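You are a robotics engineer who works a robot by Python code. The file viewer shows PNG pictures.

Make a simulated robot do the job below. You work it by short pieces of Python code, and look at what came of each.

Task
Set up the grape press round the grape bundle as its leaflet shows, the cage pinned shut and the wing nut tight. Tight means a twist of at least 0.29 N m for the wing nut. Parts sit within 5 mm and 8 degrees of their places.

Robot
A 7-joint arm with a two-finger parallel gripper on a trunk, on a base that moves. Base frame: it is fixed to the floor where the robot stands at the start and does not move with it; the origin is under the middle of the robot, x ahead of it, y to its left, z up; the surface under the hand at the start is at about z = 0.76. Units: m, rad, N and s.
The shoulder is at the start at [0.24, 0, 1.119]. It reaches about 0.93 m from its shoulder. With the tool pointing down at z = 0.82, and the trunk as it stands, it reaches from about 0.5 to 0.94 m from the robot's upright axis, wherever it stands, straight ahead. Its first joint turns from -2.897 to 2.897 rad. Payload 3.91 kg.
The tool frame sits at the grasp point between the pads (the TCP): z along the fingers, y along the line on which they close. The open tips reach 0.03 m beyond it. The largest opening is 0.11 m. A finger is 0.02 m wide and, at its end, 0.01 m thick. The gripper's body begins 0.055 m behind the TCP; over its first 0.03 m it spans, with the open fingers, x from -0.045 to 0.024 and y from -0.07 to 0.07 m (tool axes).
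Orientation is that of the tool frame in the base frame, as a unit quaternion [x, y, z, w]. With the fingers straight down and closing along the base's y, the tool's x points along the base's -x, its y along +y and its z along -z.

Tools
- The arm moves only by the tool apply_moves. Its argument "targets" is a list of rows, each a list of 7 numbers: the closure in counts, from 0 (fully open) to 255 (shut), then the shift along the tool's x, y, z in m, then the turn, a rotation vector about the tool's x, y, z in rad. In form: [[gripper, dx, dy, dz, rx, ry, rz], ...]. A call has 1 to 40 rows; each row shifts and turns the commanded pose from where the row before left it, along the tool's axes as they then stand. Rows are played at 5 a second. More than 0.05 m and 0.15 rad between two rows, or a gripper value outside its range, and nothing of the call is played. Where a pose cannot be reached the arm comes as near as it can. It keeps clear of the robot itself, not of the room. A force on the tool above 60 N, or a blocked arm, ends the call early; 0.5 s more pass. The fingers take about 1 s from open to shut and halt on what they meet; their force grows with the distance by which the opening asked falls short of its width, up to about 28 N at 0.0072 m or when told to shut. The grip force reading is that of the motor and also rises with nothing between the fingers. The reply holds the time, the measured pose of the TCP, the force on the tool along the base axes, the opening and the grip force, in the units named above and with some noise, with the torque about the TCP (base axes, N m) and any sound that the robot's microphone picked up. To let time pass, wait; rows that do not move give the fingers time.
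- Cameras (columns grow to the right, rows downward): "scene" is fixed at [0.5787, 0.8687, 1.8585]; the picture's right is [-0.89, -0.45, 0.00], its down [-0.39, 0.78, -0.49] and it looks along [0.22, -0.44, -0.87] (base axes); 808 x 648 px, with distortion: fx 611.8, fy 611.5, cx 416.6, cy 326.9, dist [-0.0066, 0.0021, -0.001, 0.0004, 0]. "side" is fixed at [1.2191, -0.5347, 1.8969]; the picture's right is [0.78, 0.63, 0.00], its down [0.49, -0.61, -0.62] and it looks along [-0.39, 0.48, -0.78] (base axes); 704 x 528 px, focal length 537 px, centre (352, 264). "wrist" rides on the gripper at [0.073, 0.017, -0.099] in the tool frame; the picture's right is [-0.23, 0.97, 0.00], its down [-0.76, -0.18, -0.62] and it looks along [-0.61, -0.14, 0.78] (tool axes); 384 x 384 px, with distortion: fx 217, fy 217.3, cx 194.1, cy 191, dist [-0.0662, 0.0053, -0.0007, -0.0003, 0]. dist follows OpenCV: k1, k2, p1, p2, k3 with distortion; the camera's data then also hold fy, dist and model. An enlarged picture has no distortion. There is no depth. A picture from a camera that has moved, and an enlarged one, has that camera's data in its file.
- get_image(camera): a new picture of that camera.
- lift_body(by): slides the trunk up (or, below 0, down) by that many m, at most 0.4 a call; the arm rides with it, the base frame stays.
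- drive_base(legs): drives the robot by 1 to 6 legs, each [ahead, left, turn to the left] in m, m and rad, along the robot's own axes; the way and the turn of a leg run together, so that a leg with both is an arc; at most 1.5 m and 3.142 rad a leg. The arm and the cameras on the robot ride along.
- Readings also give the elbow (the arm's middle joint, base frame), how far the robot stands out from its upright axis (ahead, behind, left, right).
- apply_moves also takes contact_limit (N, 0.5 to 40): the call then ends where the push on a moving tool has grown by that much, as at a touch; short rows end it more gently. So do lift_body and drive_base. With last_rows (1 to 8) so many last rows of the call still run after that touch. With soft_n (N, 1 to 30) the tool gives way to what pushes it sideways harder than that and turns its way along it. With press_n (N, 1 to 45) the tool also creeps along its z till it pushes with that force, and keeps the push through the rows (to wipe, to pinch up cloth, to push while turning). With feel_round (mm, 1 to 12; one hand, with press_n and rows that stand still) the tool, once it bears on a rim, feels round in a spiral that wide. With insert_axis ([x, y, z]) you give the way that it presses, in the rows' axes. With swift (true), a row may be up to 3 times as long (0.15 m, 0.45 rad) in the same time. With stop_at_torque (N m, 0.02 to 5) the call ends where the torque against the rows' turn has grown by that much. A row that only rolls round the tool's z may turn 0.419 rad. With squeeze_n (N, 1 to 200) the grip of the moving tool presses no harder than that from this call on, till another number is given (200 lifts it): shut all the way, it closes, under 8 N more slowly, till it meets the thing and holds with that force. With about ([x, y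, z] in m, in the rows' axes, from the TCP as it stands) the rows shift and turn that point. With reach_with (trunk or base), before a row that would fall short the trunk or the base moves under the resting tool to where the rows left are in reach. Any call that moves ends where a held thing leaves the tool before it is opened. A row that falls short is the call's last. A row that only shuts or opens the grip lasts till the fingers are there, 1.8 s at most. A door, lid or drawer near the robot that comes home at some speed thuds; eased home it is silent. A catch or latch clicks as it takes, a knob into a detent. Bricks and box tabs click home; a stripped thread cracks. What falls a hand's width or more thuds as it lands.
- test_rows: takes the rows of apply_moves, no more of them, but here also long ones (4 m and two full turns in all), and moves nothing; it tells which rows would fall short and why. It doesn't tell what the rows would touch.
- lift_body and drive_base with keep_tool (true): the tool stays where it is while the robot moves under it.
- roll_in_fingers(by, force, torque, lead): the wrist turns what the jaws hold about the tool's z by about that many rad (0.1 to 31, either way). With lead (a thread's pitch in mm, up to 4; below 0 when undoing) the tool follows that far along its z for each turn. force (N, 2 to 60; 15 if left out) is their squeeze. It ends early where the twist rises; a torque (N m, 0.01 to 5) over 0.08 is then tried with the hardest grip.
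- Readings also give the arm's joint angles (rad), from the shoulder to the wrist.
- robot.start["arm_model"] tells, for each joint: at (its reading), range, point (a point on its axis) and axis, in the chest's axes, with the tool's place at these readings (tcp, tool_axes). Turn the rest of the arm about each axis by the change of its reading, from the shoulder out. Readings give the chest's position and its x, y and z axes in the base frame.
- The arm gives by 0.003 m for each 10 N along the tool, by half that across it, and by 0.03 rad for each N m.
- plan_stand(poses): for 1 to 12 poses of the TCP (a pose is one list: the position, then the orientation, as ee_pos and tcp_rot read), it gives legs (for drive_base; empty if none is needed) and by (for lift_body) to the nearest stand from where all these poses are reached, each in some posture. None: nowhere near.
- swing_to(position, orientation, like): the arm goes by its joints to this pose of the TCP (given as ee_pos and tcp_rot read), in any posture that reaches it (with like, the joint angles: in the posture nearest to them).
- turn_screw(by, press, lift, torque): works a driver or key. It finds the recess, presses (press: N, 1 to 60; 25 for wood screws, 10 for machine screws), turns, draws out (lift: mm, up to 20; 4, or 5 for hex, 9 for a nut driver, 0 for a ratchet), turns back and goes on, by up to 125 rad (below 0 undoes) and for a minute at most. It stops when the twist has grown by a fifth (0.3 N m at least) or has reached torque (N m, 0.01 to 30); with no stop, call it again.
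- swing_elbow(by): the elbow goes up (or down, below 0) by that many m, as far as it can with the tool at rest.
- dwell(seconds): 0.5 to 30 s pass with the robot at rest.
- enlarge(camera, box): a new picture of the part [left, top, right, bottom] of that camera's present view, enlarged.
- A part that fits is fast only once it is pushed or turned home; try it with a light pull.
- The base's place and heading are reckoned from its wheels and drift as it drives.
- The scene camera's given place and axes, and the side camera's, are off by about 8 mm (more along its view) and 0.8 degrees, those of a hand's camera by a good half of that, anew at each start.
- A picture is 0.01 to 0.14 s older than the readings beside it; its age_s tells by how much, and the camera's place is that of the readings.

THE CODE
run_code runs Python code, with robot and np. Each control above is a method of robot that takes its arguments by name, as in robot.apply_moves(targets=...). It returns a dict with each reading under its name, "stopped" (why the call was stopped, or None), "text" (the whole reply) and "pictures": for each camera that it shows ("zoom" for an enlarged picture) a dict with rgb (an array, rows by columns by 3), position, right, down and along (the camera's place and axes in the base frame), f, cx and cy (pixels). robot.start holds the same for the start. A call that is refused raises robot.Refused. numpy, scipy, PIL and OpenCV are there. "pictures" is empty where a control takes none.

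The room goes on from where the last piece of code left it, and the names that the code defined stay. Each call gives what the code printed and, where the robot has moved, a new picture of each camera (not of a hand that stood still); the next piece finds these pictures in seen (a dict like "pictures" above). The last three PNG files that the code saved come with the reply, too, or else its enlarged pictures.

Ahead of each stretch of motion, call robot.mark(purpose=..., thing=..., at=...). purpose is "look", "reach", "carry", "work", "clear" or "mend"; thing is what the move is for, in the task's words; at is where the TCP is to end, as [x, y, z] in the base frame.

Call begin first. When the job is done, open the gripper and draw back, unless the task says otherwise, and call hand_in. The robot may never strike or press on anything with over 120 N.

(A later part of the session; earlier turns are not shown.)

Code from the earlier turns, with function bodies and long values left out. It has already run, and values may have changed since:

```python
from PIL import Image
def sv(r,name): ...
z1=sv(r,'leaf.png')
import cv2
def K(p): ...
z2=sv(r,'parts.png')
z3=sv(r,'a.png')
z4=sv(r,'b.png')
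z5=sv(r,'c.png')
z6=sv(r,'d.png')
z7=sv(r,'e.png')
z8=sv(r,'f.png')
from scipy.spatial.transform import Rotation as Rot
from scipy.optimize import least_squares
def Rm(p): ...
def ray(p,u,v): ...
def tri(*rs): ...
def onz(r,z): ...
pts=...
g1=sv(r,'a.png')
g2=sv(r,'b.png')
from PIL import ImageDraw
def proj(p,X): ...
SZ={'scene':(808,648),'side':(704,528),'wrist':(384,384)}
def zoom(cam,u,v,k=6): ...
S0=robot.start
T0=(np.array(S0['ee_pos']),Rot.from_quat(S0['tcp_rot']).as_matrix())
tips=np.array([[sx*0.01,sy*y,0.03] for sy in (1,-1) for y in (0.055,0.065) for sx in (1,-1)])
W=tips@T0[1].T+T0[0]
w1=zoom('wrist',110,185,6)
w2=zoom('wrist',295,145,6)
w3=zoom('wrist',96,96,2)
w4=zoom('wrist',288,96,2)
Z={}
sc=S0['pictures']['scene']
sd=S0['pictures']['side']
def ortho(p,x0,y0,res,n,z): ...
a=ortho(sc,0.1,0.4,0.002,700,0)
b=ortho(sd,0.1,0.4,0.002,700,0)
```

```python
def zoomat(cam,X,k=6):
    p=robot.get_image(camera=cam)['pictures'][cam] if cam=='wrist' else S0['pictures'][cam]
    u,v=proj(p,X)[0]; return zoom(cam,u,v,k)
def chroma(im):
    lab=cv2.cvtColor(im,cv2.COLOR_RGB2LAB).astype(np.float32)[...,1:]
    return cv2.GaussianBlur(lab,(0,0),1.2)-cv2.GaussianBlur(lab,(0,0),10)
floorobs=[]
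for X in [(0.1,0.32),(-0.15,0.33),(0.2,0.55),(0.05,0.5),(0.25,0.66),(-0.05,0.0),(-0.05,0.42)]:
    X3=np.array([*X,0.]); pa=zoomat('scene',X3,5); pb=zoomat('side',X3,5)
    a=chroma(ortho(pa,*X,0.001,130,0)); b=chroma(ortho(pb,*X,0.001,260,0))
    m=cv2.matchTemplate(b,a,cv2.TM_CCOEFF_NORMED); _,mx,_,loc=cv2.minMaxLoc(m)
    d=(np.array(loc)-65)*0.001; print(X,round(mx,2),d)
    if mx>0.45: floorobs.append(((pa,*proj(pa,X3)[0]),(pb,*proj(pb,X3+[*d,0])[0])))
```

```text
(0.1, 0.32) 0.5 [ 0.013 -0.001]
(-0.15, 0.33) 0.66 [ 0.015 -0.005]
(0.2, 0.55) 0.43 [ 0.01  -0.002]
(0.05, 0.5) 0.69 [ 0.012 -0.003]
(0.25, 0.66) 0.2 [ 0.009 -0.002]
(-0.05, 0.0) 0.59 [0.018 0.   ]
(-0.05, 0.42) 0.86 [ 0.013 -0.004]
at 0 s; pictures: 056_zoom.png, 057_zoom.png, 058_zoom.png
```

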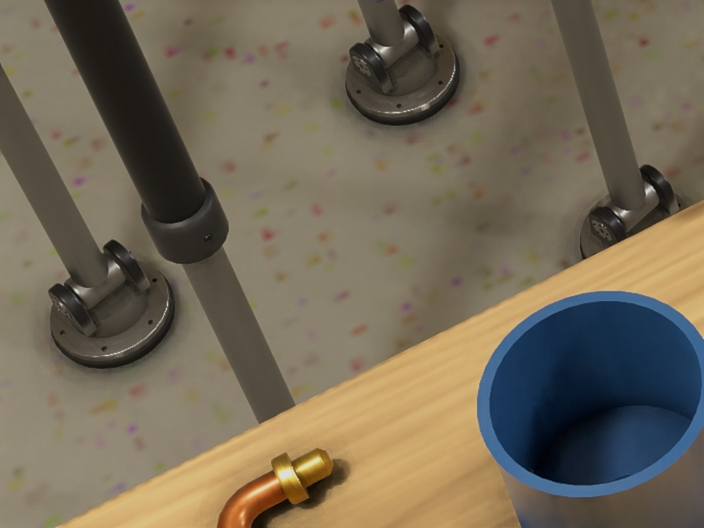

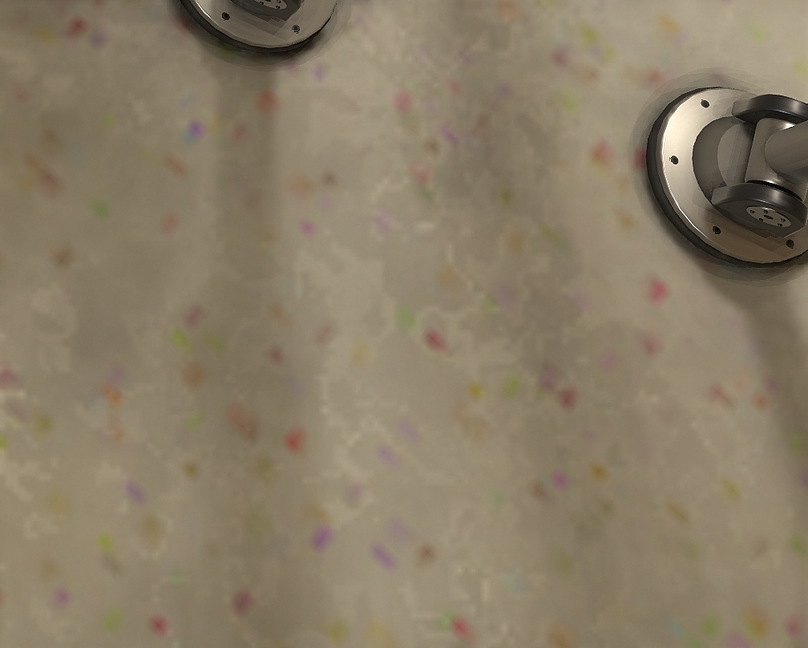

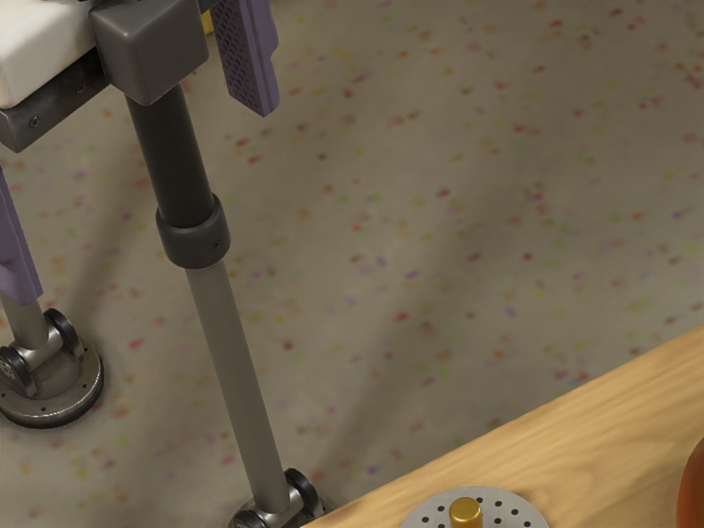

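```python
for p in (z1,z2,z3,z4,z6,g2,sc): p['cam']='scene'
for p in (z5,z7,z8,g1,sd): p['cam']='side'
for p in (w1,w2,w3,w4): p['cam']='wrist'; p['stand']=0
OBS={}  # name -> list of (pic,u,v,sigma px)
def ob(n,p,u,v,s=1.5): OBS.setdefault(n,[]).append((p,u,v,s))
for k,(a,b) in pts.items():
    if k in('blk2a','blk2b','tablecorner'): continue
    ob(k,*a,s=2 if k in('spout','spindle foot') else 1.2); ob(k,*b,s=2 if k in('spout','spindle foot') else 1.2)
ob('cup',Z['s2'],581.5,331); ob('cup',w3,174.5/2,251/2)
ob('coil',Z['s2'],378,75);ob('coil',z3,226,237);ob('coil',z5,430,185.5);ob('coil',w3,262/2,600/2)
ob('blue',Z['s2'],183,464.5,2);ob('blue',w3,704/2,461/2)
ob('gauge',z5,364,306);ob('gauge',w3,212/2,496/2)
ob('neck',Z['s1'],292,327.5);ob('neck',Z['d1'],535.5,115);ob('neck',w4,(1258-768)/2,558/2)
ob('ring',Z['s1'],391.5,177.5,2);ob('ring',Z['d1'],379,319,2);ob('ring',w4,(983.5-768)/2,575.5/2)
ob('sieve',Z['s1'],604,421);ob('sieve',Z['d1'],248.5,232.5);ob('sieve',w4,(989-768)/2,301/2,2)
ob('sknob',Z['s1'],624.5,364,2);ob('sknob',Z['d1'],242,193,2);ob('sknob',w4,(1003-768)/2,319/2)
ob('screwA',z5,593,373);ob('screwA',w1,432/2,181/2,2)
ob('screwB',g2,26,331);ob('screwB',w3,68/2,648/2)
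for i,(a,b) in enumerate(floorobs): ob('floor%d'%i,*a,s=2.5); ob('floor%d'%i,*b,s=2.5)
# tool-fixed points: (pic,u,v,sigma,(sx,sy),half opening, tool pose)
TOBS=[(w1,173,76,3,(1,-1),.055,T0),(w1,252,213,3,(-1,-1),.055,T0),(w2,122,98,3,(1,1),.055,T0),(w2,117,265,3,(-1,1),.055,T0),
      (g1,437,294,2.5,(1,1),.055,T0),(g1,475,320,2.5,(-1,1),.055,T0),(g1,242,505,3,(-1,-1),.055,T0),
      (g2,134,550,4,(1,1),.065,T0),(g2,68,529,4,(-1,1),.065,T0)]
CAL={'scene':np.zeros(6),'side':np.zeros(6),'wrist':np.zeros(6)}; ST={0:np.zeros(3)}; STC={0:np.zeros(2)}
def stT(k,ST_=None):
    s=(ST_ or ST)[k]; R=Rot.from_rotvec([0,0,s[2]]).as_matrix(); c=np.r_[STC[k],0]
    return R,c-R@c+np.r_[s[:2],0]
def cor(p,CAL_=None,ST_=None):
    c=(CAL_ or CAL)[p['cam']]; R=Rm(p); U,_,V=np.linalg.svd(R); R=U@V
    pos=np.array(p['position'])+R@c[:3]; R=R@Rot.from_rotvec(c[3:]).as_matrix()
    if p['cam']=='wrist':
        A,t=stT(p['stand'],ST_); pos=A@pos+t; R=A@R
    q={k:v for k,v in p.items()}; q.update(position=pos,right=R[:,0],down=R[:,1],along=R[:,2]); return q
LM={}; EXTRA=[]; FING=np.array([0.03,0.01,0.0])
def solve(verbose=True):
    global FING
    names=[n for n in OBS if len(OBS[n])>=2]
    X0=[LM[n] if n in LM else tri(*[ray(cor(p),u,v) for p,u,v,s in OBS[n]])[0] for n in names]
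    sk=[k for k in ST if k!=0]
    x0=np.r_[CAL['scene'],CAL['side'],CAL['wrist'],FING,np.ravel([ST[k] for k in sk]),np.ravel(X0)]
    def unpack(x):
        C={'scene':x[:6],'side':x[6:12],'wrist':x[12:18]}; S={0:np.zeros(3)}
        for i,k in enumerate(sk): S[k]=x[21+3*i:24+3*i]
        return C,x[18:21],S,dict(zip(names,x[21+3*len(sk):].reshape(-1,3)))
    def f(x,lab=False):
        C,F,S,L=unpack(x); r=[];lb=[]; cache={}
        def cp(p):
            if id(p) not in cache: cache[id(p)]=cor(p,C,S)
            return cache[id(p)]
        for n in names:
            for p,u,v,s in OBS[n]:
                s2=np.hypot(s,p['f']*0.0015) if p['cam']=='wrist' else s
                r+=list((proj(cp(p),L[n])[0]-[u,v])/s2); lb+=[n+':'+p['cam']]*2
            if n.startswith('floor'): r.append(L[n][2]/0.001); lb.append(n+'z')
        for p,u,v,s,(sx,sy),h,T in TOBS:
            X=T[0]+T[1]@np.array([sx*F[1],sy*(h+F[2]),F[0]]); A,t=stT(T[2] if len(T)>2 else 0,S)
            r+=list((proj(cp(p),A@X+t)[0]-[u,v])/s); lb+=['tip:'+p['cam']]*2
        for c in C:
            sg=np.array([.006,.006,.010,.009,.009,.009])*(0.55 if c=='wrist' else 1)
            r+=list(C[c]/sg); lb+=['prior'+c]*6
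        r+=list((F-[.03,.01,0])/[.005,.001,.0007]); lb+=['F']*3
        for k in sk: r+=list(S[k]/[.03,.03,.04]); lb+=['st']*3
        for e in EXTRA:
            v=list(np.atleast_1d(e(L))); r+=v; lb+=['extra']*len(v)
        return (np.array(r),lb) if lab else np.array(r)
    s=least_squares(f,x0,x_scale=0.01,loss='soft_l1',f_scale=2)
    C,FING,S,L=unpack(s.x); CAL.update(C); ST.update(S); LM.update(L)
    r,lb=f(s.x,True)
    if verbose:
        print('rms',np.sqrt((r**2).mean()),[(l,round(v,1)) for l,v in zip(lb,r) if abs(v)>2]); print(CAL,ST,FING)
        cov=np.linalg.inv(s.jac.T@s.jac); print('sd',np.sqrt(np.diag(cov))[:21+3*len(sk)])
EXTRA.append(lambda L:(L['spindle top'][:2]-L['spindle foot'][:2])/0.0004)
EXTRA.append(lambda L:[(L['knob1'][2]-L['knob2'][2])/0.0004,(L['eyeS1'][2]-L['eyeS2'][2])/0.0004])
solve()
for n in LM: print(n,LM[n])
```

```text
rms 0.3319206948035364 []
{'scene': array([-0.0047, -0.0002,  0.0069, -0.0032, -0.0081, -0.0101]), 'side': array([ 0.0015,  0.001 , -0.0059,  0.0011,  0.0015, -0.0006]), 'wrist': array([-0.0005, -0.0015,  0.0064, -0.0019,  0.0006, -0.0006])} {0: array([0., 0., 0.])} [0.0252 0.0099 0.0007]
sd [0.0038 0.0037 0.0058 0.0028 0.0028 0.0029 0.0031 0.0036 0.005  0.0027 0.0029 0.003  0.0005 0.0018 0.0024 0.0034 0.0032 0.0022 0.0027 0.0002 0.0004]
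spindle top [1.0373 0.1493 0.9802]
spindle foot [1.0374 0.1493 0.8073]
spout [0.9145 0.1896 0.7958]
bundle hole [0.834  0.2108 0.8568]
nut [0.7491 0.3226 0.799 ]
pin1 [0.7171 0.235  0.811 ]
pin2 [0.7038 0.1935 0.8119]
knob1 [0.8404 0.5456 0.7989]
knob2 [0.912  0.7131 0.7989]
eyeS1 [0.8794 0.3451 0.8794]
eyeS2 [0.9376 0.5235 0.8793]
eyeB1 [0.9492 0.5591 0.8701]
cup [ 0.525  -0.4371  0.8173]
coil [ 0.6563 -0.4227  0.9235]
blue [ 0.6621 -0.2177  0.8616]
gauge [ 0.63   -0.504   0.8093]
neck [0.7664 0.0463 0.8741]
ring [ 0.767  -0.0847  0.8345]
sieve [ 0.6423 -0.0591  0.7649]
sknob [ 0.6428 -0.0594  0.8047]
screwA [ 0.7933 -0.4246  0.7802]
screwB [ 0.7039 -0.6928  0.7812]
floor0 [0.1157 0.3225 0.    ]
floor1 [-0.1332  0.3291 -0.    ]
floor2 [0.0637 0.501  0.    ]
floor3 [-0.0292  0.0026  0.    ]
floor4 [-0.0349  0.42    0.    ]
at 0 s; pictures: none, as the robot has not moved
```

```python
from scipy.ndimage import map_coordinates, gaussian_filter
def circ(c,r,n=72,a0=0,a1=360):
    a=np.radians(np.linspace(a0,a1,n)); return np.c_[c[0]+r*np.cos(a),c[1]+r*np.sin(a),np.full(n,c[2])]
def overlay(p,curves,name=None,s=1,col=(0,255,0)):
    im=Image.fromarray(p['rgb']); im=im.resize((im.width*s,im.height*s),Image.BICUBIC); d=ImageDraw.Draw(im); q=cor(p)
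    for c in curves:
        uv=proj(q,c)*s
        if len(uv)==1: u,v=uv[0]; d.line([u-5,v,u+5,v],fill=col); d.line([u,v-5,u,v+5],fill=col)
        else: d.line([tuple(x) for x in uv],fill=col,width=1)
    if name: im.save(name)
    return im
def zat(cam,X,k=6):
    u,v=proj(cor(S0['pictures'][cam]),X)[0]; return zoom(cam,u,v,k)
def T3(*o): return tri(*[ray(cor(p),u,v) for p,u,v in o])
def OZ(p,u,v,z): return onz(ray(cor(p),u,v),z)
def fitcirc(views,c,r,w=5,fix=(),it=3):
    # views: (pic,a0,a1); edge = strongest colour gradient along the normal
    x=np.r_[c,r].astype(float)
    for k in range(it):
        E=[]
        for p,a0,a1 in views:
            q=cor(p); im=gaussian_filter(p['rgb'].astype(float),(0.8,0.8,0))
            A=proj(q,circ(x[:3],x[3],60,a0,a1)); B=proj(q,circ(x[:3],x[3],60,a0+.1,a1+.1)); t=B-A; t/=np.linalg.norm(t,axis=1)[:,None]; n=np.c_[t[:,1],-t[:,0]]
            ww=w if k==0 else max(2.5,w/2); s=np.arange(-ww,ww+.01,.25)
            Pp=A[:,None]+n[:,None]*s[None,:,None]-.5
            v=np.stack([map_coordinates(im[...,j],[Pp[...,1],Pp[...,0]],order=1,mode='nearest') for j in range(3)],-1)
            g=np.linalg.norm(np.gradient(v,axis=1),axis=2); E.append((q,a0,a1,A+n*s[g.argmax(1)][:,None],n))
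        x1=x.copy(); fr=[i for i in range(4) if i not in fix]
        def f(y):
            xx=x1.copy(); xx[fr]=y
            return np.concatenate([((proj(q,circ(xx[:3],xx[3],60,a0,a1))-e)*n).sum(1) for q,a0,a1,e,n in E])
        s_=least_squares(f,x[fr],x_scale=.001,loss='cauchy',f_scale=.7); x[fr]=s_.x
    return x,round(float(np.median(abs(s_.fun))),2)
P=np.array([1.0373,0.1493])
print('platform',[np.linalg.norm(OZ(z6,u,v,.8073)[:2]-P) for u,v in [(175,312),(444,310),(310,418),(310,206)]])
print('rim', T3((z6,308,299),(z7,377,303)))
for z in (.815,.82,.825): print(z,[np.linalg.norm(OZ(z6,u,v,z)[:2]-P) for u,v in [(80,305),(537,305),(308,119),(308,481)]])
Z['b1']=zat('scene',[.834,.2108,.82]);Z['b2']=zat('side',[.834,.2108,.82])
overlay(Z['b1'],[circ([.834,.2108,z],.05) for z in (.765,.8568)],'a.png');overlay(Z['b2'],[circ([.834,.2108,z],.05) for z in (.765,.8568)],'b.png')
```

```text
platform [np.float64(0.06516262521457067), np.float64(0.06537432706340875), np.float64(0.06543805912908748), np.float64(0.06507979604708643)]
rim (array([1.0398, 0.1485, 0.8129]), [0.0014, 0.0014])
0.815 [np.float64(0.1102368263074278), np.float64(0.11033755781193307), np.float64(0.11534588441897178), np.float64(0.10734686774326398)]
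0.82 [np.float64(0.10955781475708003), np.float64(0.11037699975490052), np.float64(0.11070518900878637), np.float64(0.11091375753547364)]
0.825 [np.float64(0.1090330168431302), np.float64(0.11056574450070535), np.float64(0.10606503747685025), np.float64(0.11448119776439752)]
at 0 s; pictures: a.png, b.png
```

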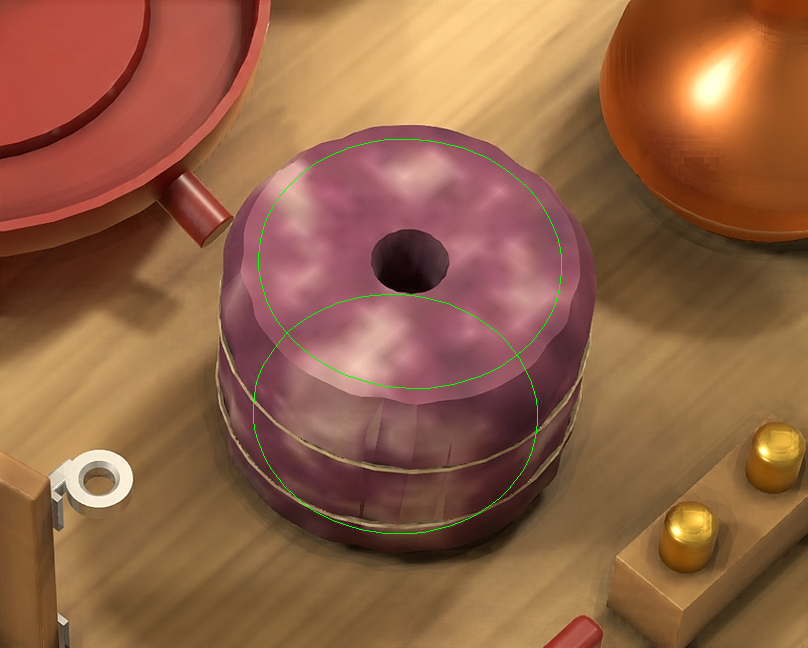

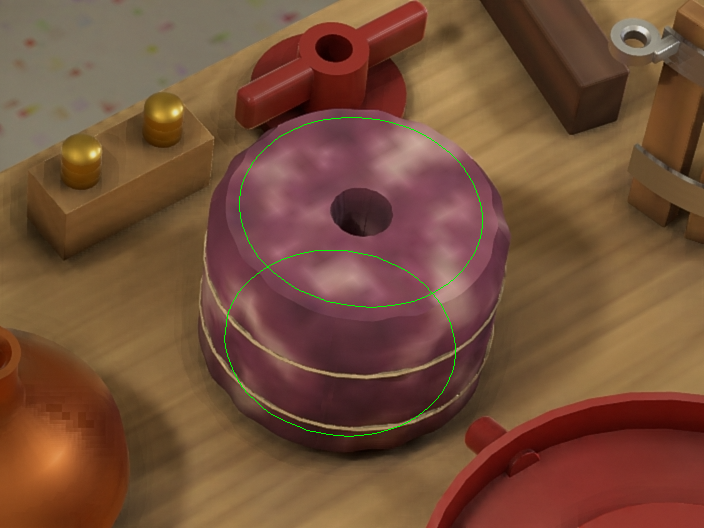

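```python
Z['cs1']=zat('scene',[.93,.425,.83]);Z['cs2']=zat('side',[.93,.425,.83])
Z['cb1']=zat('scene',[1.01,.63,.83],5);Z['cb2']=zat('side',[1.01,.63,.83])
def sav(p,name,s=1):
    im=Image.fromarray(p['rgb']); (im if s==1 else im.resize((int(im.width*s),int(im.height*s)),Image.BICUBIC)).save(name)
sav(Z['cs1'],'a.png');sav(Z['cs2'],'b.png');sav(Z['cb1'],'c.png')
```

```text
at 0 s; pictures: a.png, b.png, c.png
```

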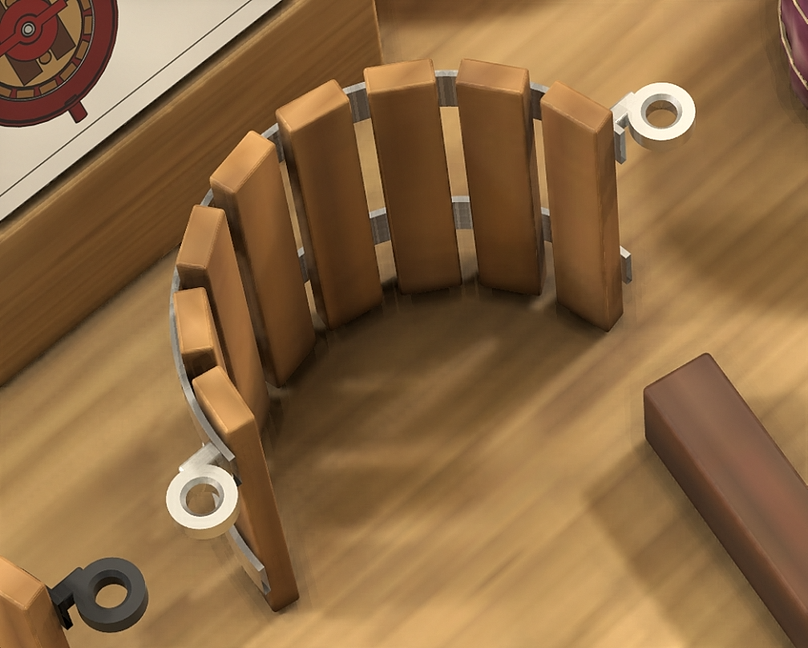

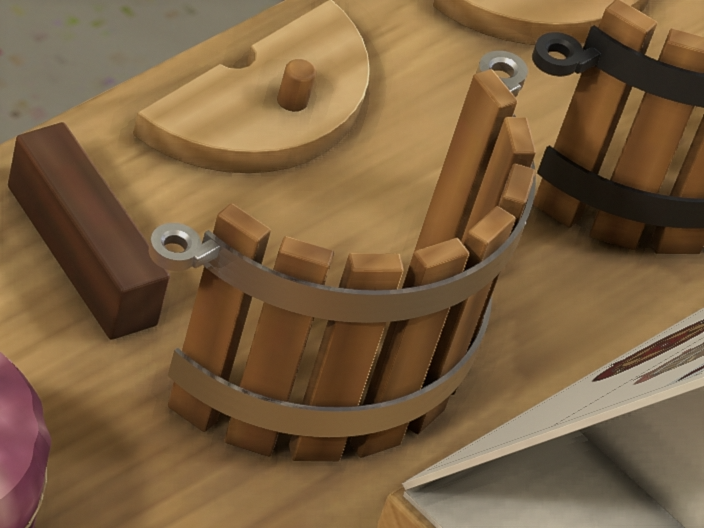

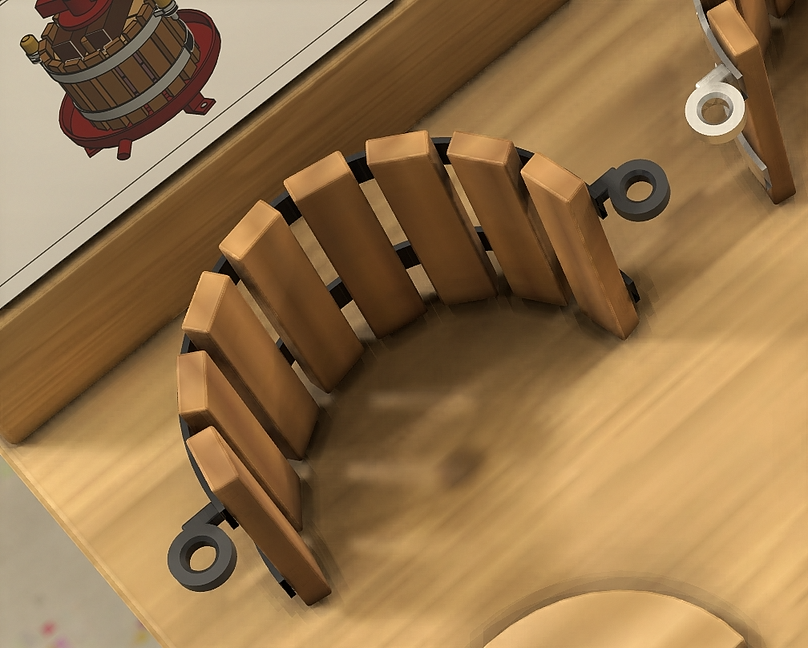

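```python
Z['n1']=zat('scene',[.79,.36,.78]);Z['p1']=zat('scene',[.86,.63,.78],3.8);Z['p2']=zat('side',[.85,.58,.78])
sav(Z['n1'],'a.png');sav(Z['p1'],'b.png');sav(Z['p2'],'c.png')
```

```text
at 0 s; pictures: a.png, b.png, c.png
```

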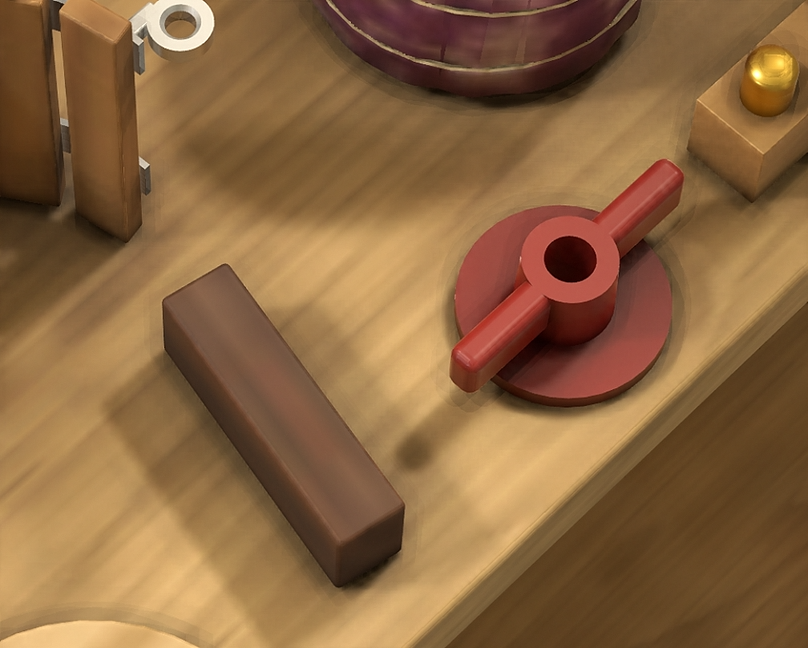

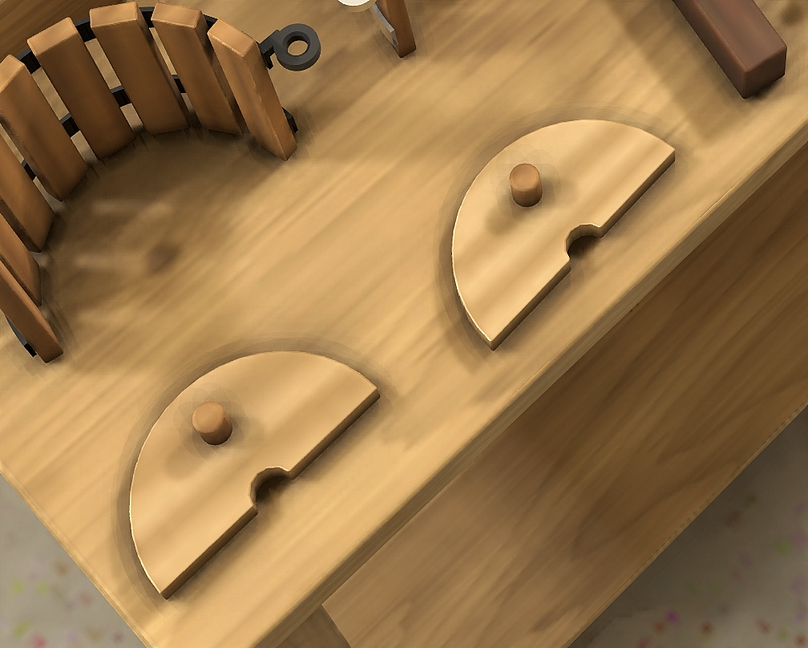

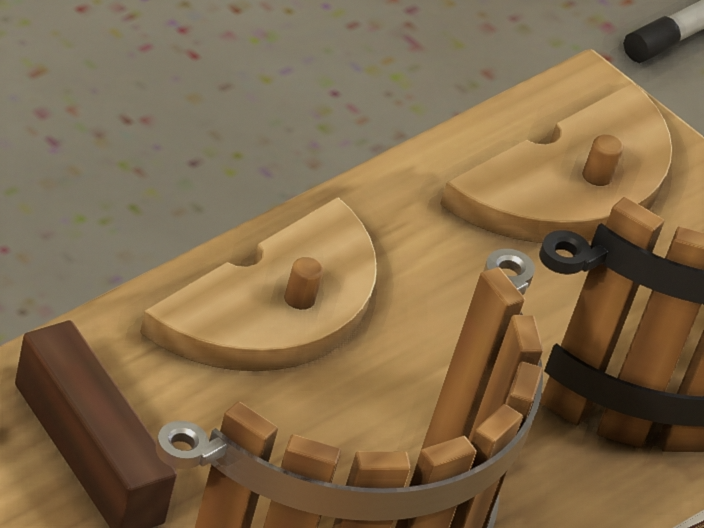

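```python
cs1,cs2,cb1,n1,p1,p2,b1,b2=[Z[k] for k in('cs1','cs2','cb1','n1','p1','p2','b1','b2')]
print('eyeS1',T3((cs1,662,111.5),(cs2,174,241)),'eyeS2',T3((cs1,201.5,496),(cs2,503,68.5)))
print('eyeB1',T3((cs1,113,590),(cs2,557,50)),OZ(cb1,639.5,185,.870),OZ(cb1,201,554,.870))
print('slat tops', T3((cs1,577,104),(cs2,242,222)),T3((cs1,497,75),(cs2,307,249)),T3((cs1,399,76),(cs2,375,264)),T3((cs1,313,105),(cs2,439,255)),T3((cs1,223,399),(cs2,495,92)))
print('slat foot',OZ(cs1,611,331,.762),OZ(cs1,276,612,.762))
print('plate1 corners',T3((p1,675,151),(p2,145,312)),T3((p1,491,343),(p2,340,197)),'knob',T3((p1,525,177),(p2,307,267)))
print('plate2 corners',T3((p1,380,391),(p2,445,183)),'knob',T3((p1,209,416),(p2,607,145)))
print('block',T3((n1,163,299),(cs2,169,275)),T3((n1,227,263),(cs2,121,292)),T3((n1,405,503),(cs2,14,136)),T3((n1,338,544),(cs2,64,122)))
print('block foot',T3((n1,164,346),(cs2,158,324)))
print('nut',T3((n1,570,259),(b2,333,47)),'wings',T3((n1,460,356),(b2,420,8)),T3((n1,674,167),(b2,243,95)))
print('pins',T3((b1,690,520),(b2,164,106)),T3((b1,777,441),(b2,82,149)))
print('pinblock',T3((b1,615,556),(b2,214,136)))
print('hole',fitcirc([(b1,0,360),(b2,0,360)],[.834,.2108,.8568],.0125))
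print('nut hub',fitcirc([(n1,0,360),(b2,0,360)],[.7491,.3226,.799],.0155,w=4),'hole',fitcirc([(n1,0,360),(b2,0,360)],[.7491,.3226,.799],.0085,w=3))
print('flange',fitcirc([(n1,-90,40)],[.7491,.3226,.768],.036,fix=(0,1),w=6))
print('platform',fitcirc([(z6,0,360),(z7,0,360)],[*P,.8073],.0653,w=3))
print('rim',fitcirc([(z6,-180,0),(z7,100,250)],[*P,.82],.1103,w=3))
```

```text
eyeS1 (array([0.8789, 0.3445, 0.8797]), [0.0001, 0.0001]) eyeS2 (array([0.9379, 0.5237, 0.8794]), [0.0002, 0.0002])
eyeB1 (array([0.9485, 0.5586, 0.8705]), [0.0004, 0.0004]) [0.9491 0.558  0.87  ] [1.0073 0.7379 0.87  ]
slat tops (array([0.8996, 0.3608, 0.8922]), [0.0001, 0.0001]) (array([0.9276, 0.3636, 0.8928]), [0.0011, 0.0011]) (array([0.9541, 0.3764, 0.8909]), [0.0, 0.0]) (array([0.9724, 0.3977, 0.8909]), [0.0, 0.0]) (array([0.9449, 0.4975, 0.8901]), [0.0003, 0.0003])
slat foot [0.8894 0.3661 0.762 ] [0.9371 0.5068 0.762 ]
plate1 corners (array([0.787 , 0.4927, 0.7761]), [0.0005, 0.0005]) (array([0.8202, 0.6194, 0.7773]), [0.001, 0.001]) knob (array([0.8405, 0.5455, 0.7993]), [0.0002, 0.0002])
plate2 corners (array([0.8554, 0.6629, 0.7757]), [0.0009, 0.0009]) knob (array([0.9126, 0.7128, 0.7989]), [0.0002, 0.0002])
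block (array([0.8601, 0.3961, 0.7977]), [0.0001, 0.0001]) (array([0.8481, 0.3745, 0.7967]), [0.0003, 0.0003]) (array([0.7584, 0.4247, 0.7973]), [0.0003, 0.0003]) (array([0.7713, 0.447 , 0.7973]), [0.0001, 0.0001])
block foot (array([0.8606, 0.3962, 0.7635]), [0.0002, 0.0002])
nut (array([0.7487, 0.3228, 0.7984]), [0.0001, 0.0001]) wings (array([0.7654, 0.3697, 0.796 ]), [0.0004, 0.0004]) (array([0.7329, 0.275 , 0.7967]), [0.0, 0.0])
pins (array([0.7178, 0.2346, 0.8148]), [0.0002, 0.0002]) (array([0.7043, 0.1927, 0.8142]), [0.0, 0.0])
pinblock (array([0.7369, 0.2477, 0.7963]), [0.0001, 0.0001])
hole (array([0.8343, 0.2105, 0.8562, 0.0129]), 0.49)
nut hub (array([0.7488, 0.3226, 0.7977, 0.0161]), 0.3) hole (array([0.7488, 0.3227, 0.7979, 0.0085]), 0.27)
flange (array([0.7491, 0.3226, 0.7689, 0.0357]), 0.29)
platform (array([1.0376, 0.1497, 0.8071, 0.0646]), 0.31)
rim (array([1.0375, 0.1495, 0.8202, 0.11  ]), 0.26)
at 0 s; pictures: none, as the robot has not moved
```

```python
TH=np.radians(-18.2); U=np.array([np.cos(TH),np.sin(TH),0]); V=np.array([-np.sin(TH),np.cos(TH),0]); EZ=np.array([0,0,1.])
P3=np.array([1.0375,0.1495,0])
def uvz(X): X=np.asarray(X)-P3; return np.array([X@U,X@V,X[2]])
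def W(u,v,z): return P3+u*U+v*V+z*EZ
def onv(p,u_,v_,v):
    o,d=ray(cor(p),u_,v_); return o+d*((P3+v*V-o)@V)/(d@V)
c=T3((z1,729,326),(z8,432,377)); print('press sign bottom',uvz(c[0]),c[1]); print('top',uvz(onv(z1,563,15,uvz(c[0])[1])))
print('left bottom',uvz(OZ(z1,329,637,c[0][2])))
c=T3((z4,92,174),(z7,311,246)); print('still sign top',uvz(c[0]),c[1]); print('bottom',uvz(onv(z4,260,646,uvz(c[0])[1])))
print('table corner',uvz(T3((sc,288,555),(p2,593,50))[0]))
print('edge',uvz(OZ(n1,600,450,.7625)),uvz(OZ(Z['s2'],650,505,.7625)))
B2=[T3((Z['s2'],527,153),(z5,254,345)),T3((Z['s2'],725,227),(z5,186,254)),T3((Z['s2'],512,183),(z5,283,320)),T3((Z['s2'],710,258),(z5,215,234))]
for b in B2: print(b,uvz(b[0]))
for n in ('bundle hole','nut','pin1','pin2','knob1','knob2','neck','coil','cup','gauge','blue'): print(n,uvz(LM[n]))
print('robot',uvz([0,0,0]),'hand',uvz(S0['ee_pos']))
import inspect
print([m for m in dir(robot) if not m.startswith('_')])
```

```text
press sign bottom [-0.0773  0.1498  0.8442] [0.0024, 0.0024]
top [0.0743 0.1498 1.1061]
left bottom [-0.0785  0.5685  0.8442]
still sign top [ 0.0745 -0.1656  1.108 ] [0.0003, 0.0003]
bottom [-0.0758 -0.1656  0.8479]
table corner [-0.3758  0.5786  0.7602]
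edge [-0.3724  0.1034  0.7625] [-0.3746 -0.7057  0.7625]
(array([ 0.5821, -0.5754,  0.7969]), [0.0005, 0.0005]) [-0.2062 -0.8309  0.7969]
(array([ 0.4793, -0.5669,  0.7974]), [0.0001, 0.0001]) [-0.3065 -0.8549  0.7974]
(array([ 0.5829, -0.5501,  0.7969]), [0.0006, 0.0006]) [-0.2133 -0.8065  0.7969]
(array([ 0.4809, -0.5431,  0.7958]), [0.0005, 0.0005]) [-0.3125 -0.8318  0.7958]
bundle hole [-0.2125 -0.0053  0.8568]
nut [-0.328   0.0743  0.799 ]
pin1 [-0.3311 -0.0188  0.811 ]
pin2 [-0.3307 -0.0625  0.8119]
knob1 [-0.3109  0.3147  0.7989]
knob2 [-0.2952  0.4962  0.7989]
neck [-0.2253 -0.1827  0.8741]
coil [-0.1834 -0.6626  0.9235]
cup [-0.3037 -0.7173  0.8173]
gauge [-0.183  -0.7481  0.8093]
blue [-0.2419 -0.4661  0.8616]
robot [-0.9389 -0.4661  0.    ] hand [-0.2975 -0.4363  1.1539]
['Refused', 'start']
at 0 s; pictures: none, as the robot has not moved
```

```python
def tool(X,T=T0): return T[1].T@(np.asarray(X)-T[0])
def ony(p,u,v,y):
    o,d=ray(cor(p),u,v); return tool(o+d*(T0[0][1]+y-o[1])/d[1])
for n,u,v,y in [('cam low corner',603,139,.03),('cam left',574,52,.03),('cam right',724,72,.03),('cam top',702,0,.0),('bracket',575,46,.02),('bracket2',520,0,.02),('bracket3',625,14,.02),
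   ('ring +x',465,0,0),('box -x out',108,113,.015),('box -x in',168,132,.015),('white lo -x',168,162,.07),('white lo +x',335,205,.07),('dark -x',138,232,.07),('dark +x',302,283,.07),('finger root',147,320,.07),('finger step',130,470,.07)]:
    print(n,ony(g2,u,v,y))
print(uvz(S0['elbow']))
pa=zoom('side',190,190,4); sav(pa,'a.png'); pb=zoom('scene',720,40,5); sav(pb,'b.png')
```

```text
cam low corner [ 0.0785  0.03   -0.1034]
cam left [ 0.0624  0.03   -0.1225]
cam right [ 0.0978  0.03   -0.1276]
cam top [ 0.0865  0.     -0.1264]
bracket [ 0.0623  0.02   -0.1183]
bracket2 [ 0.0449  0.02   -0.1257]
bracket3 [ 0.07    0.02   -0.1292]
ring +x [ 0.0322  0.     -0.1108]
box -x out [-0.0438  0.015  -0.0644]
box -x in [-0.0266  0.015  -0.064 ]
white lo -x [-0.0205  0.07   -0.0903]
white lo +x [ 0.0234  0.07   -0.0918]
dark -x [-0.0212  0.07   -0.0696]
dark +x [ 0.0236  0.07   -0.069 ]
finger root [-0.0104  0.07   -0.0463]
finger step [ 0.0006  0.07   -0.0017]
[-0.5328 -0.6809  1.233 ]
at 0 s; pictures: a.png, b.png
```

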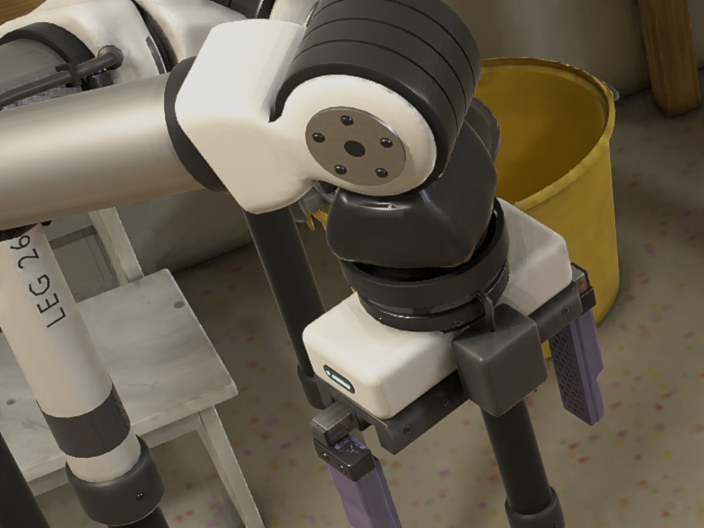

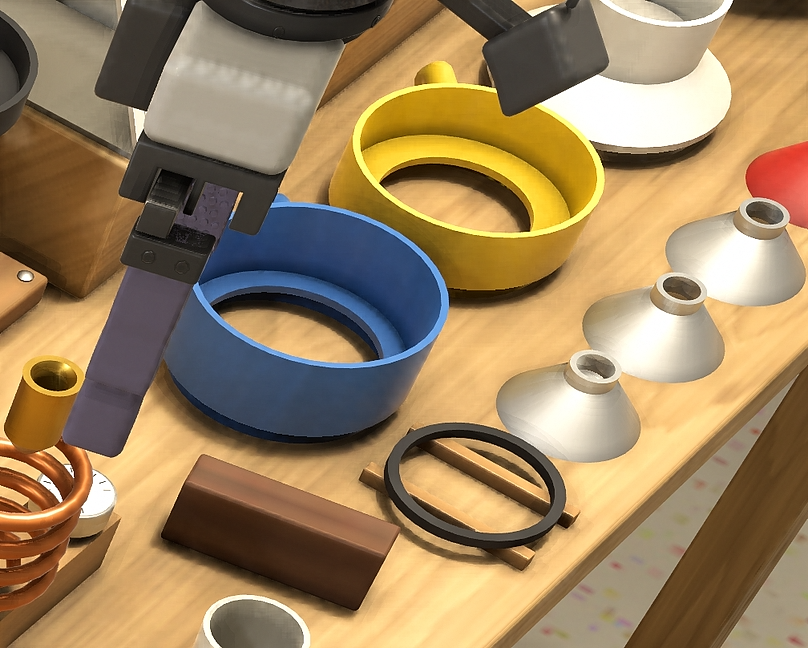

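```python
R0=np.diag([-1.,1,-1])
def Rz(a): return Rot.from_rotvec([0,0,a]).as_matrix()
def RR(deg,tilt=0): return Rz(TH+np.radians(deg))@R0@Rot.from_rotvec([0,np.radians(tilt),0]).as_matrix()
def chk(su,sv,poses,hd=TH):
    b=W(su,sv,0); out=[]
    for n,(u,v,z,y) in poses.items():
        X=Rz(-hd)@(W(u,v,z)-b); R=Rz(-hd)@RR(y)
        r=robot.plan_stand(poses=[[*map(float,X),*map(float,Rot.from_matrix(R).as_quat())]])
        if r.get('legs') or r.get('by') or r.get('legs') is None: out.append((n,r['text']))
    return out
pA={'bundle':(-.172,-.005,.835,0),'bhigh':(.04,0,1.08,0),'blow':(.04,0,.88,0),'dark':(-.138,.455,.895,-90),'darkhi':(.074,0,1.09,-90),'darklo':(.074,0,.93,-90),
'silver':(-.138,.23,.895,-90),'silvlo':(-.074,0,.93,-270),'pin1':(-.331,-.019,.83,-90),'pin2':(-.331,-.0625,.83,-90),'pl1':(-.311,.315,.81,0),'pl2':(-.295,.496,.81,0),'blk':(-.298,.177,.81,0)}
print(chk(-.81,.13,pA))
pB={'blk2':(-.26,-.83,.81,-13),'sp':(0,0,1.06,0),'nut':(-.328,.074,.81,-90)}
print(chk(-.81,-.28,pB))
r=robot.plan_stand(poses=[[*map(float,W(u,v,z)),*map(float,Rot.from_matrix(RR(y)).as_quat())] for u,v,z,y in list(pA.values())[1:]]); print(r)
```

```text
[('bhigh', 'legs: [[0.075, 0.0, 0.0]]\nby: 0.0'), ('blow', 'legs: [[0.075, 0.0, 0.0]]\nby: 0.0'), ('darkhi', 'legs: [[0.15, 0.0, 0.0]]\nby: 0.0'), ('darklo', 'legs: [[0.075, -0.075, 0.0]]\nby: 0.0')]
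[('blk2', 'legs: [[0.0, -0.075, 0.0]]\nby: 0.0'), ('sp', 'legs: [[0.075, 0.075, 0.0]]\nby: 0.0')]
{'stopped': None, 'text': 'legs: [[0.3, 0.45, 0.0]]\nby: 0.0', 'legs': [[0.3, 0.45, 0.0]], 'by': 0.0, 'pictures': {}}
at 0 s; pictures: scene, wrist, side
```

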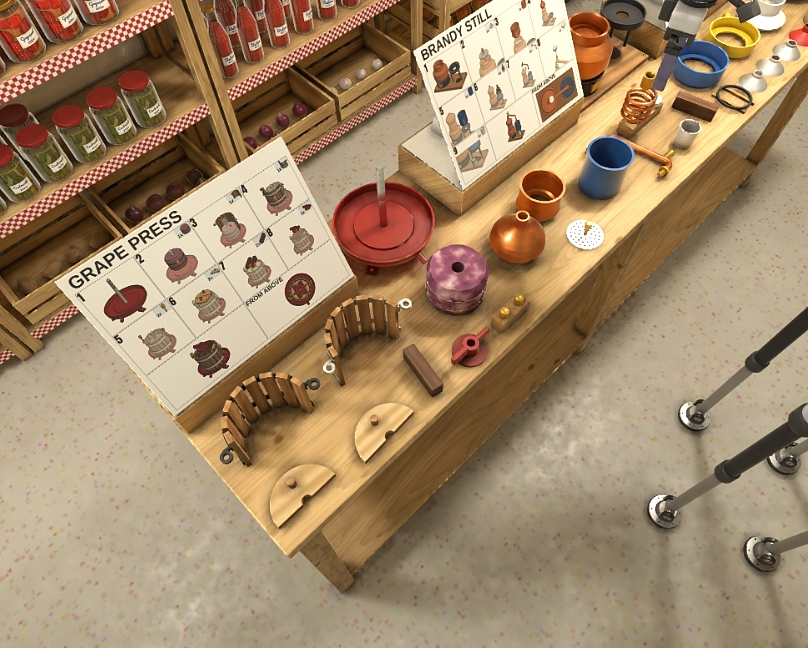

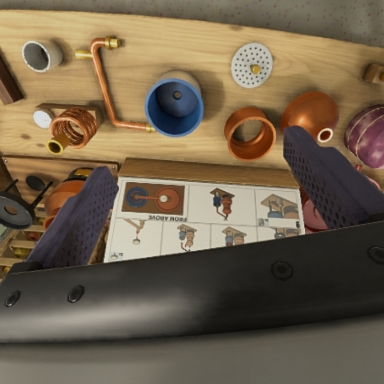

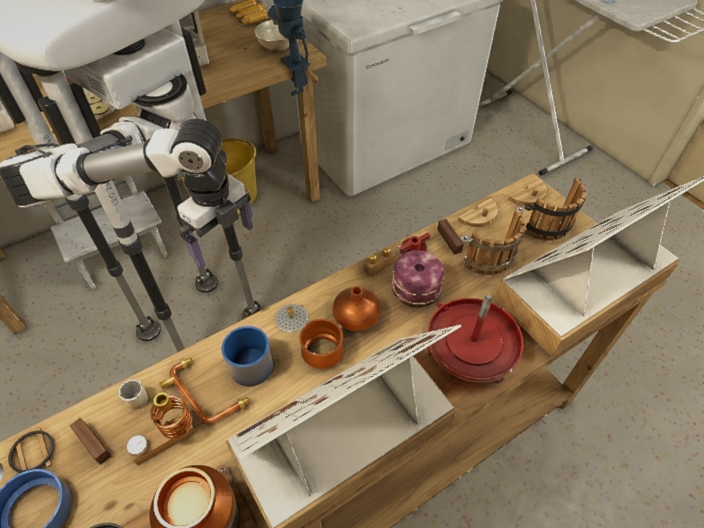

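```python
for su,sv_ in [(-.765,.10),(-.765,.04),(-.765,.16)]: print(su,sv_,chk(su,sv_,pA))
print(chk(-.765,-.30,pB))
AM=S0['arm_model']
def fk(q,upto=False):
    R=np.eye(3);t=np.zeros(3);pts_=[]
    for a,p,ax,qi in zip(AM['at'],AM['point'],AM['axis'],q):
        p=np.array(p); pts_.append(R@p+t); Ri=Rot.from_rotvec(np.array(ax)/np.linalg.norm(ax)*(qi-a)).as_matrix()
        t=t+R@(p-Ri@p); R=R@Ri
    o=(R@np.array(AM['tcp'])+t,R@np.array(AM['tool_axes']).T)
    return (*o,pts_) if upto else o
LO,HI=np.array(AM['range']).T
def ik(X,R,q0):
    def f(q):
        p,Rq=fk(q); return np.r_[(p-X)*10,Rot.from_matrix(Rq.T@R).as_rotvec(),(q-q0)*0.003]
    s=least_squares(f,np.clip(q0,LO+1e-3,HI-1e-3),bounds=(LO,HI)); return s.x,np.linalg.norm(s.fun[:6])
su,sv_=-.765,.10
q=np.array(S0['joint angles'])
for n,(u,v,z,y) in pA.items():
    X=np.array([u-su-0.14,v-sv_,z-1.119]); q0=q.copy(); q0[6]=-2.5-np.radians(y)
    q,e=ik(X,Rz(np.radians(y))@R0,q0); print(n,q.round(2),round(e,3),(fk(q,True)[2][3]+[su+.14,sv_,1.119]).round(2))
```

```text
-0.765 0.1 [('bhigh', 'legs: [[0.075, 0.0, 0.0]]\nby: 0.0'), ('darkhi', 'legs: [[0.075, 0.0, 0.0]]\nby: 0.0'), ('darklo', 'legs: [[0.075, 0.0, 0.0]]\nby: 0.0'), ('pin1', 'legs: []\nby: -0.3'), ('pin2', 'legs: []\nby: -0.2'), ('blk', 'legs: [[0.0, -0.075, 0.0]]\nby: 0.0')]
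-0.765 0.04 [('bhigh', 'legs: [[0.075, 0.0, 0.0]]\nby: 0.0'), ('darkhi', 'legs: [[0.075, 0.0, 0.0]]\nby: 0.0'), ('darklo', 'legs: [[0.075, 0.0, 0.0]]\nby: 0.0'), ('pin1', 'legs: []\nby: -0.3'), ('pin2', 'legs: []\nby: -0.3')]
-0.765 0.16 [('bhigh', 'legs: [[0.075, 0.0, 0.0]]\nby: 0.0'), ('blow', 'legs: [[0.0, -0.075, 0.0]]\nby: 0.0'), ('darkhi', 'legs: [[0.075, 0.0, 0.0]]\nby: 0.0'), ('darklo', 'legs: [[0.075, 0.0, 0.0]]\nby: 0.0'), ('blk', 'legs: [[0.0, -0.15, 0.0]]\nby: 0.0')]
[('blk2', 'legs: [[0.075, 0.0, 0.0]]\nby: 0.0'), ('sp', 'legs: [[0.075, 0.0, 0.0]]\nby: 0.0')]
bundle [ 1.42  1.45 -1.75  2.24 -1.77  1.51 -2.31] 0.0 [-0.44 -0.25  1.07]
bhigh [ 0.89  1.79 -1.39  1.39 -1.39  1.79 -2.6 ] 0.0 [-0.28 -0.15  1.2 ]
blow [ 0.93  1.53 -1.61  1.5  -1.61  1.53 -2.57] 0.0 [-0.28 -0.17  1.1 ]
dark [ 0.11  1.53 -1.59  1.71 -1.61  1.56  0.03] 0.0 [-0.16  0.09  1.11]
darkhi [ 0.78  1.77 -1.35  1.21 -1.46  1.84 -1.11] 0.0 [-0.25 -0.12  1.2 ]
darklo [ 0.84  1.55 -1.5   1.34 -1.6   1.63 -1.06] 0.0 [-0.26 -0.14  1.11]
silver [ 0.75  1.47 -1.57  2.14 -1.65  1.62 -0.18] 0.0 [-0.24 -0.12  1.08]
silvlo [ 1.19  1.51 -1.48  1.95 -1.6   1.68  2.33] 0.0 [-0.36 -0.22  1.1 ]
pin1 [ 1.94  1.15 -1.81  2.57 -1.88  1.84 -0.92] 0.134 [-0.61 -0.22  0.97]
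pin2 [ 2.09  1.12 -1.79  2.57 -1.98  1.84 -1.1 ] 0.025 [-0.66 -0.2   0.96]
pl1 [ 0.58  0.86 -1.7   2.42 -2.16  2.01 -1.39] 0.0 [-0.28 -0.02  0.88]
pl2 [-0.1   0.83 -1.29  1.92 -2.24  2.01 -1.38] 0.0 [-0.26  0.16  0.88]
blk [ 1.18  0.9  -1.85  2.57 -2.13  2.01 -1.77] 0.05 [-0.39 -0.14  0.89]
at 0 s; pictures: scene, wrist, side
```

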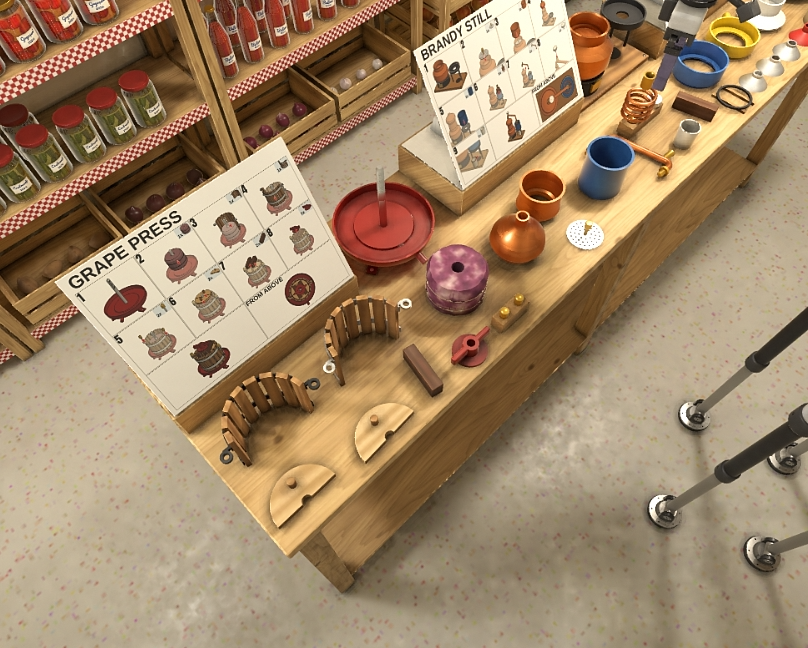

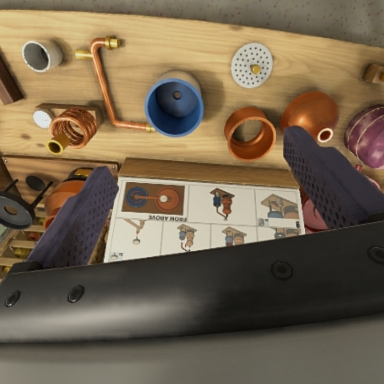

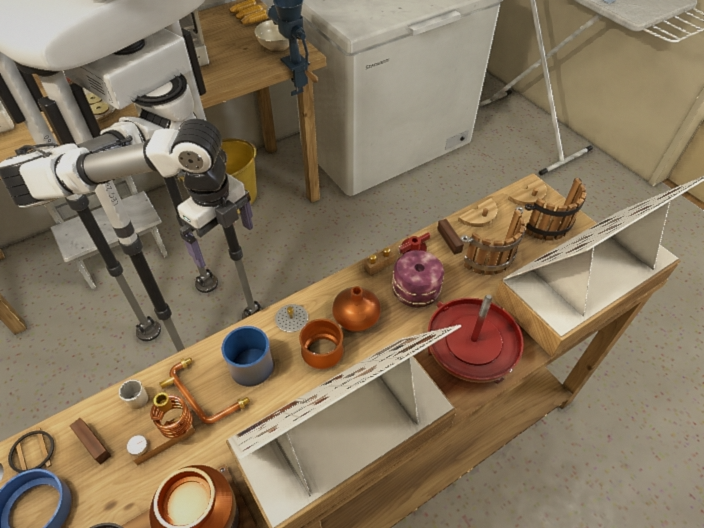

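```python
def leg_to(xy,hd,rd):
    x,y,h=rd['robot x, y, heading']; d=Rz(-h)[:2,:2]@(np.array(xy[:2])-[x,y]); th=hd-h
    a=Rz(-th/2)[:2,:2]@d/np.sinc(th/2/np.pi); return [float(a[0]),float(a[1]),float(th)]
bA=W(-.815,.12,0); lg=leg_to(bA,TH,S0); print(bA,lg)
robot.mark(purpose='reach',thing='grape bundle',at=[float(x) for x in W(-.195,-.052,1.154)])
last=robot.drive_base(legs=[lg]); print(last['text'])
```

```text
[0.3008 0.518  0.    ] [0.21878565725360094, 0.5604083008387997, -0.319649923862968]
time_s: 5.0
ee_pos: [0.8372, 0.1491, 1.1542]
tcp_rot: [0.154, 0.988, 0.0, 0.0]
wrist_force: [0.0, 0.4, -0.1]
wrist_torque: [-0.01, 0.0, -0.02]
gripper_width: 0.1102
grasp_force: 0.1
joint angles: [1.428, 1.859, -1.126, 1.881, -1.141, 1.881, -2.553]
elbow: [0.4997, 0.0874, 1.2337]
trunk travel left (down, up): [-0.634, 0.049]
robot x, y, heading: [0.3018, 0.5043, -0.311]
stands out: [0.67, 0.34, 0.34, 0.405]
chest position: [0.433, 0.4587, 1.1195]
chest axes: [[0.9524, -0.305, -0.0002], [0.305, 0.9524, 0.0], [0.0002, -0.0001, 1.0]]
at 5 s; pictures: scene, wrist, side
```

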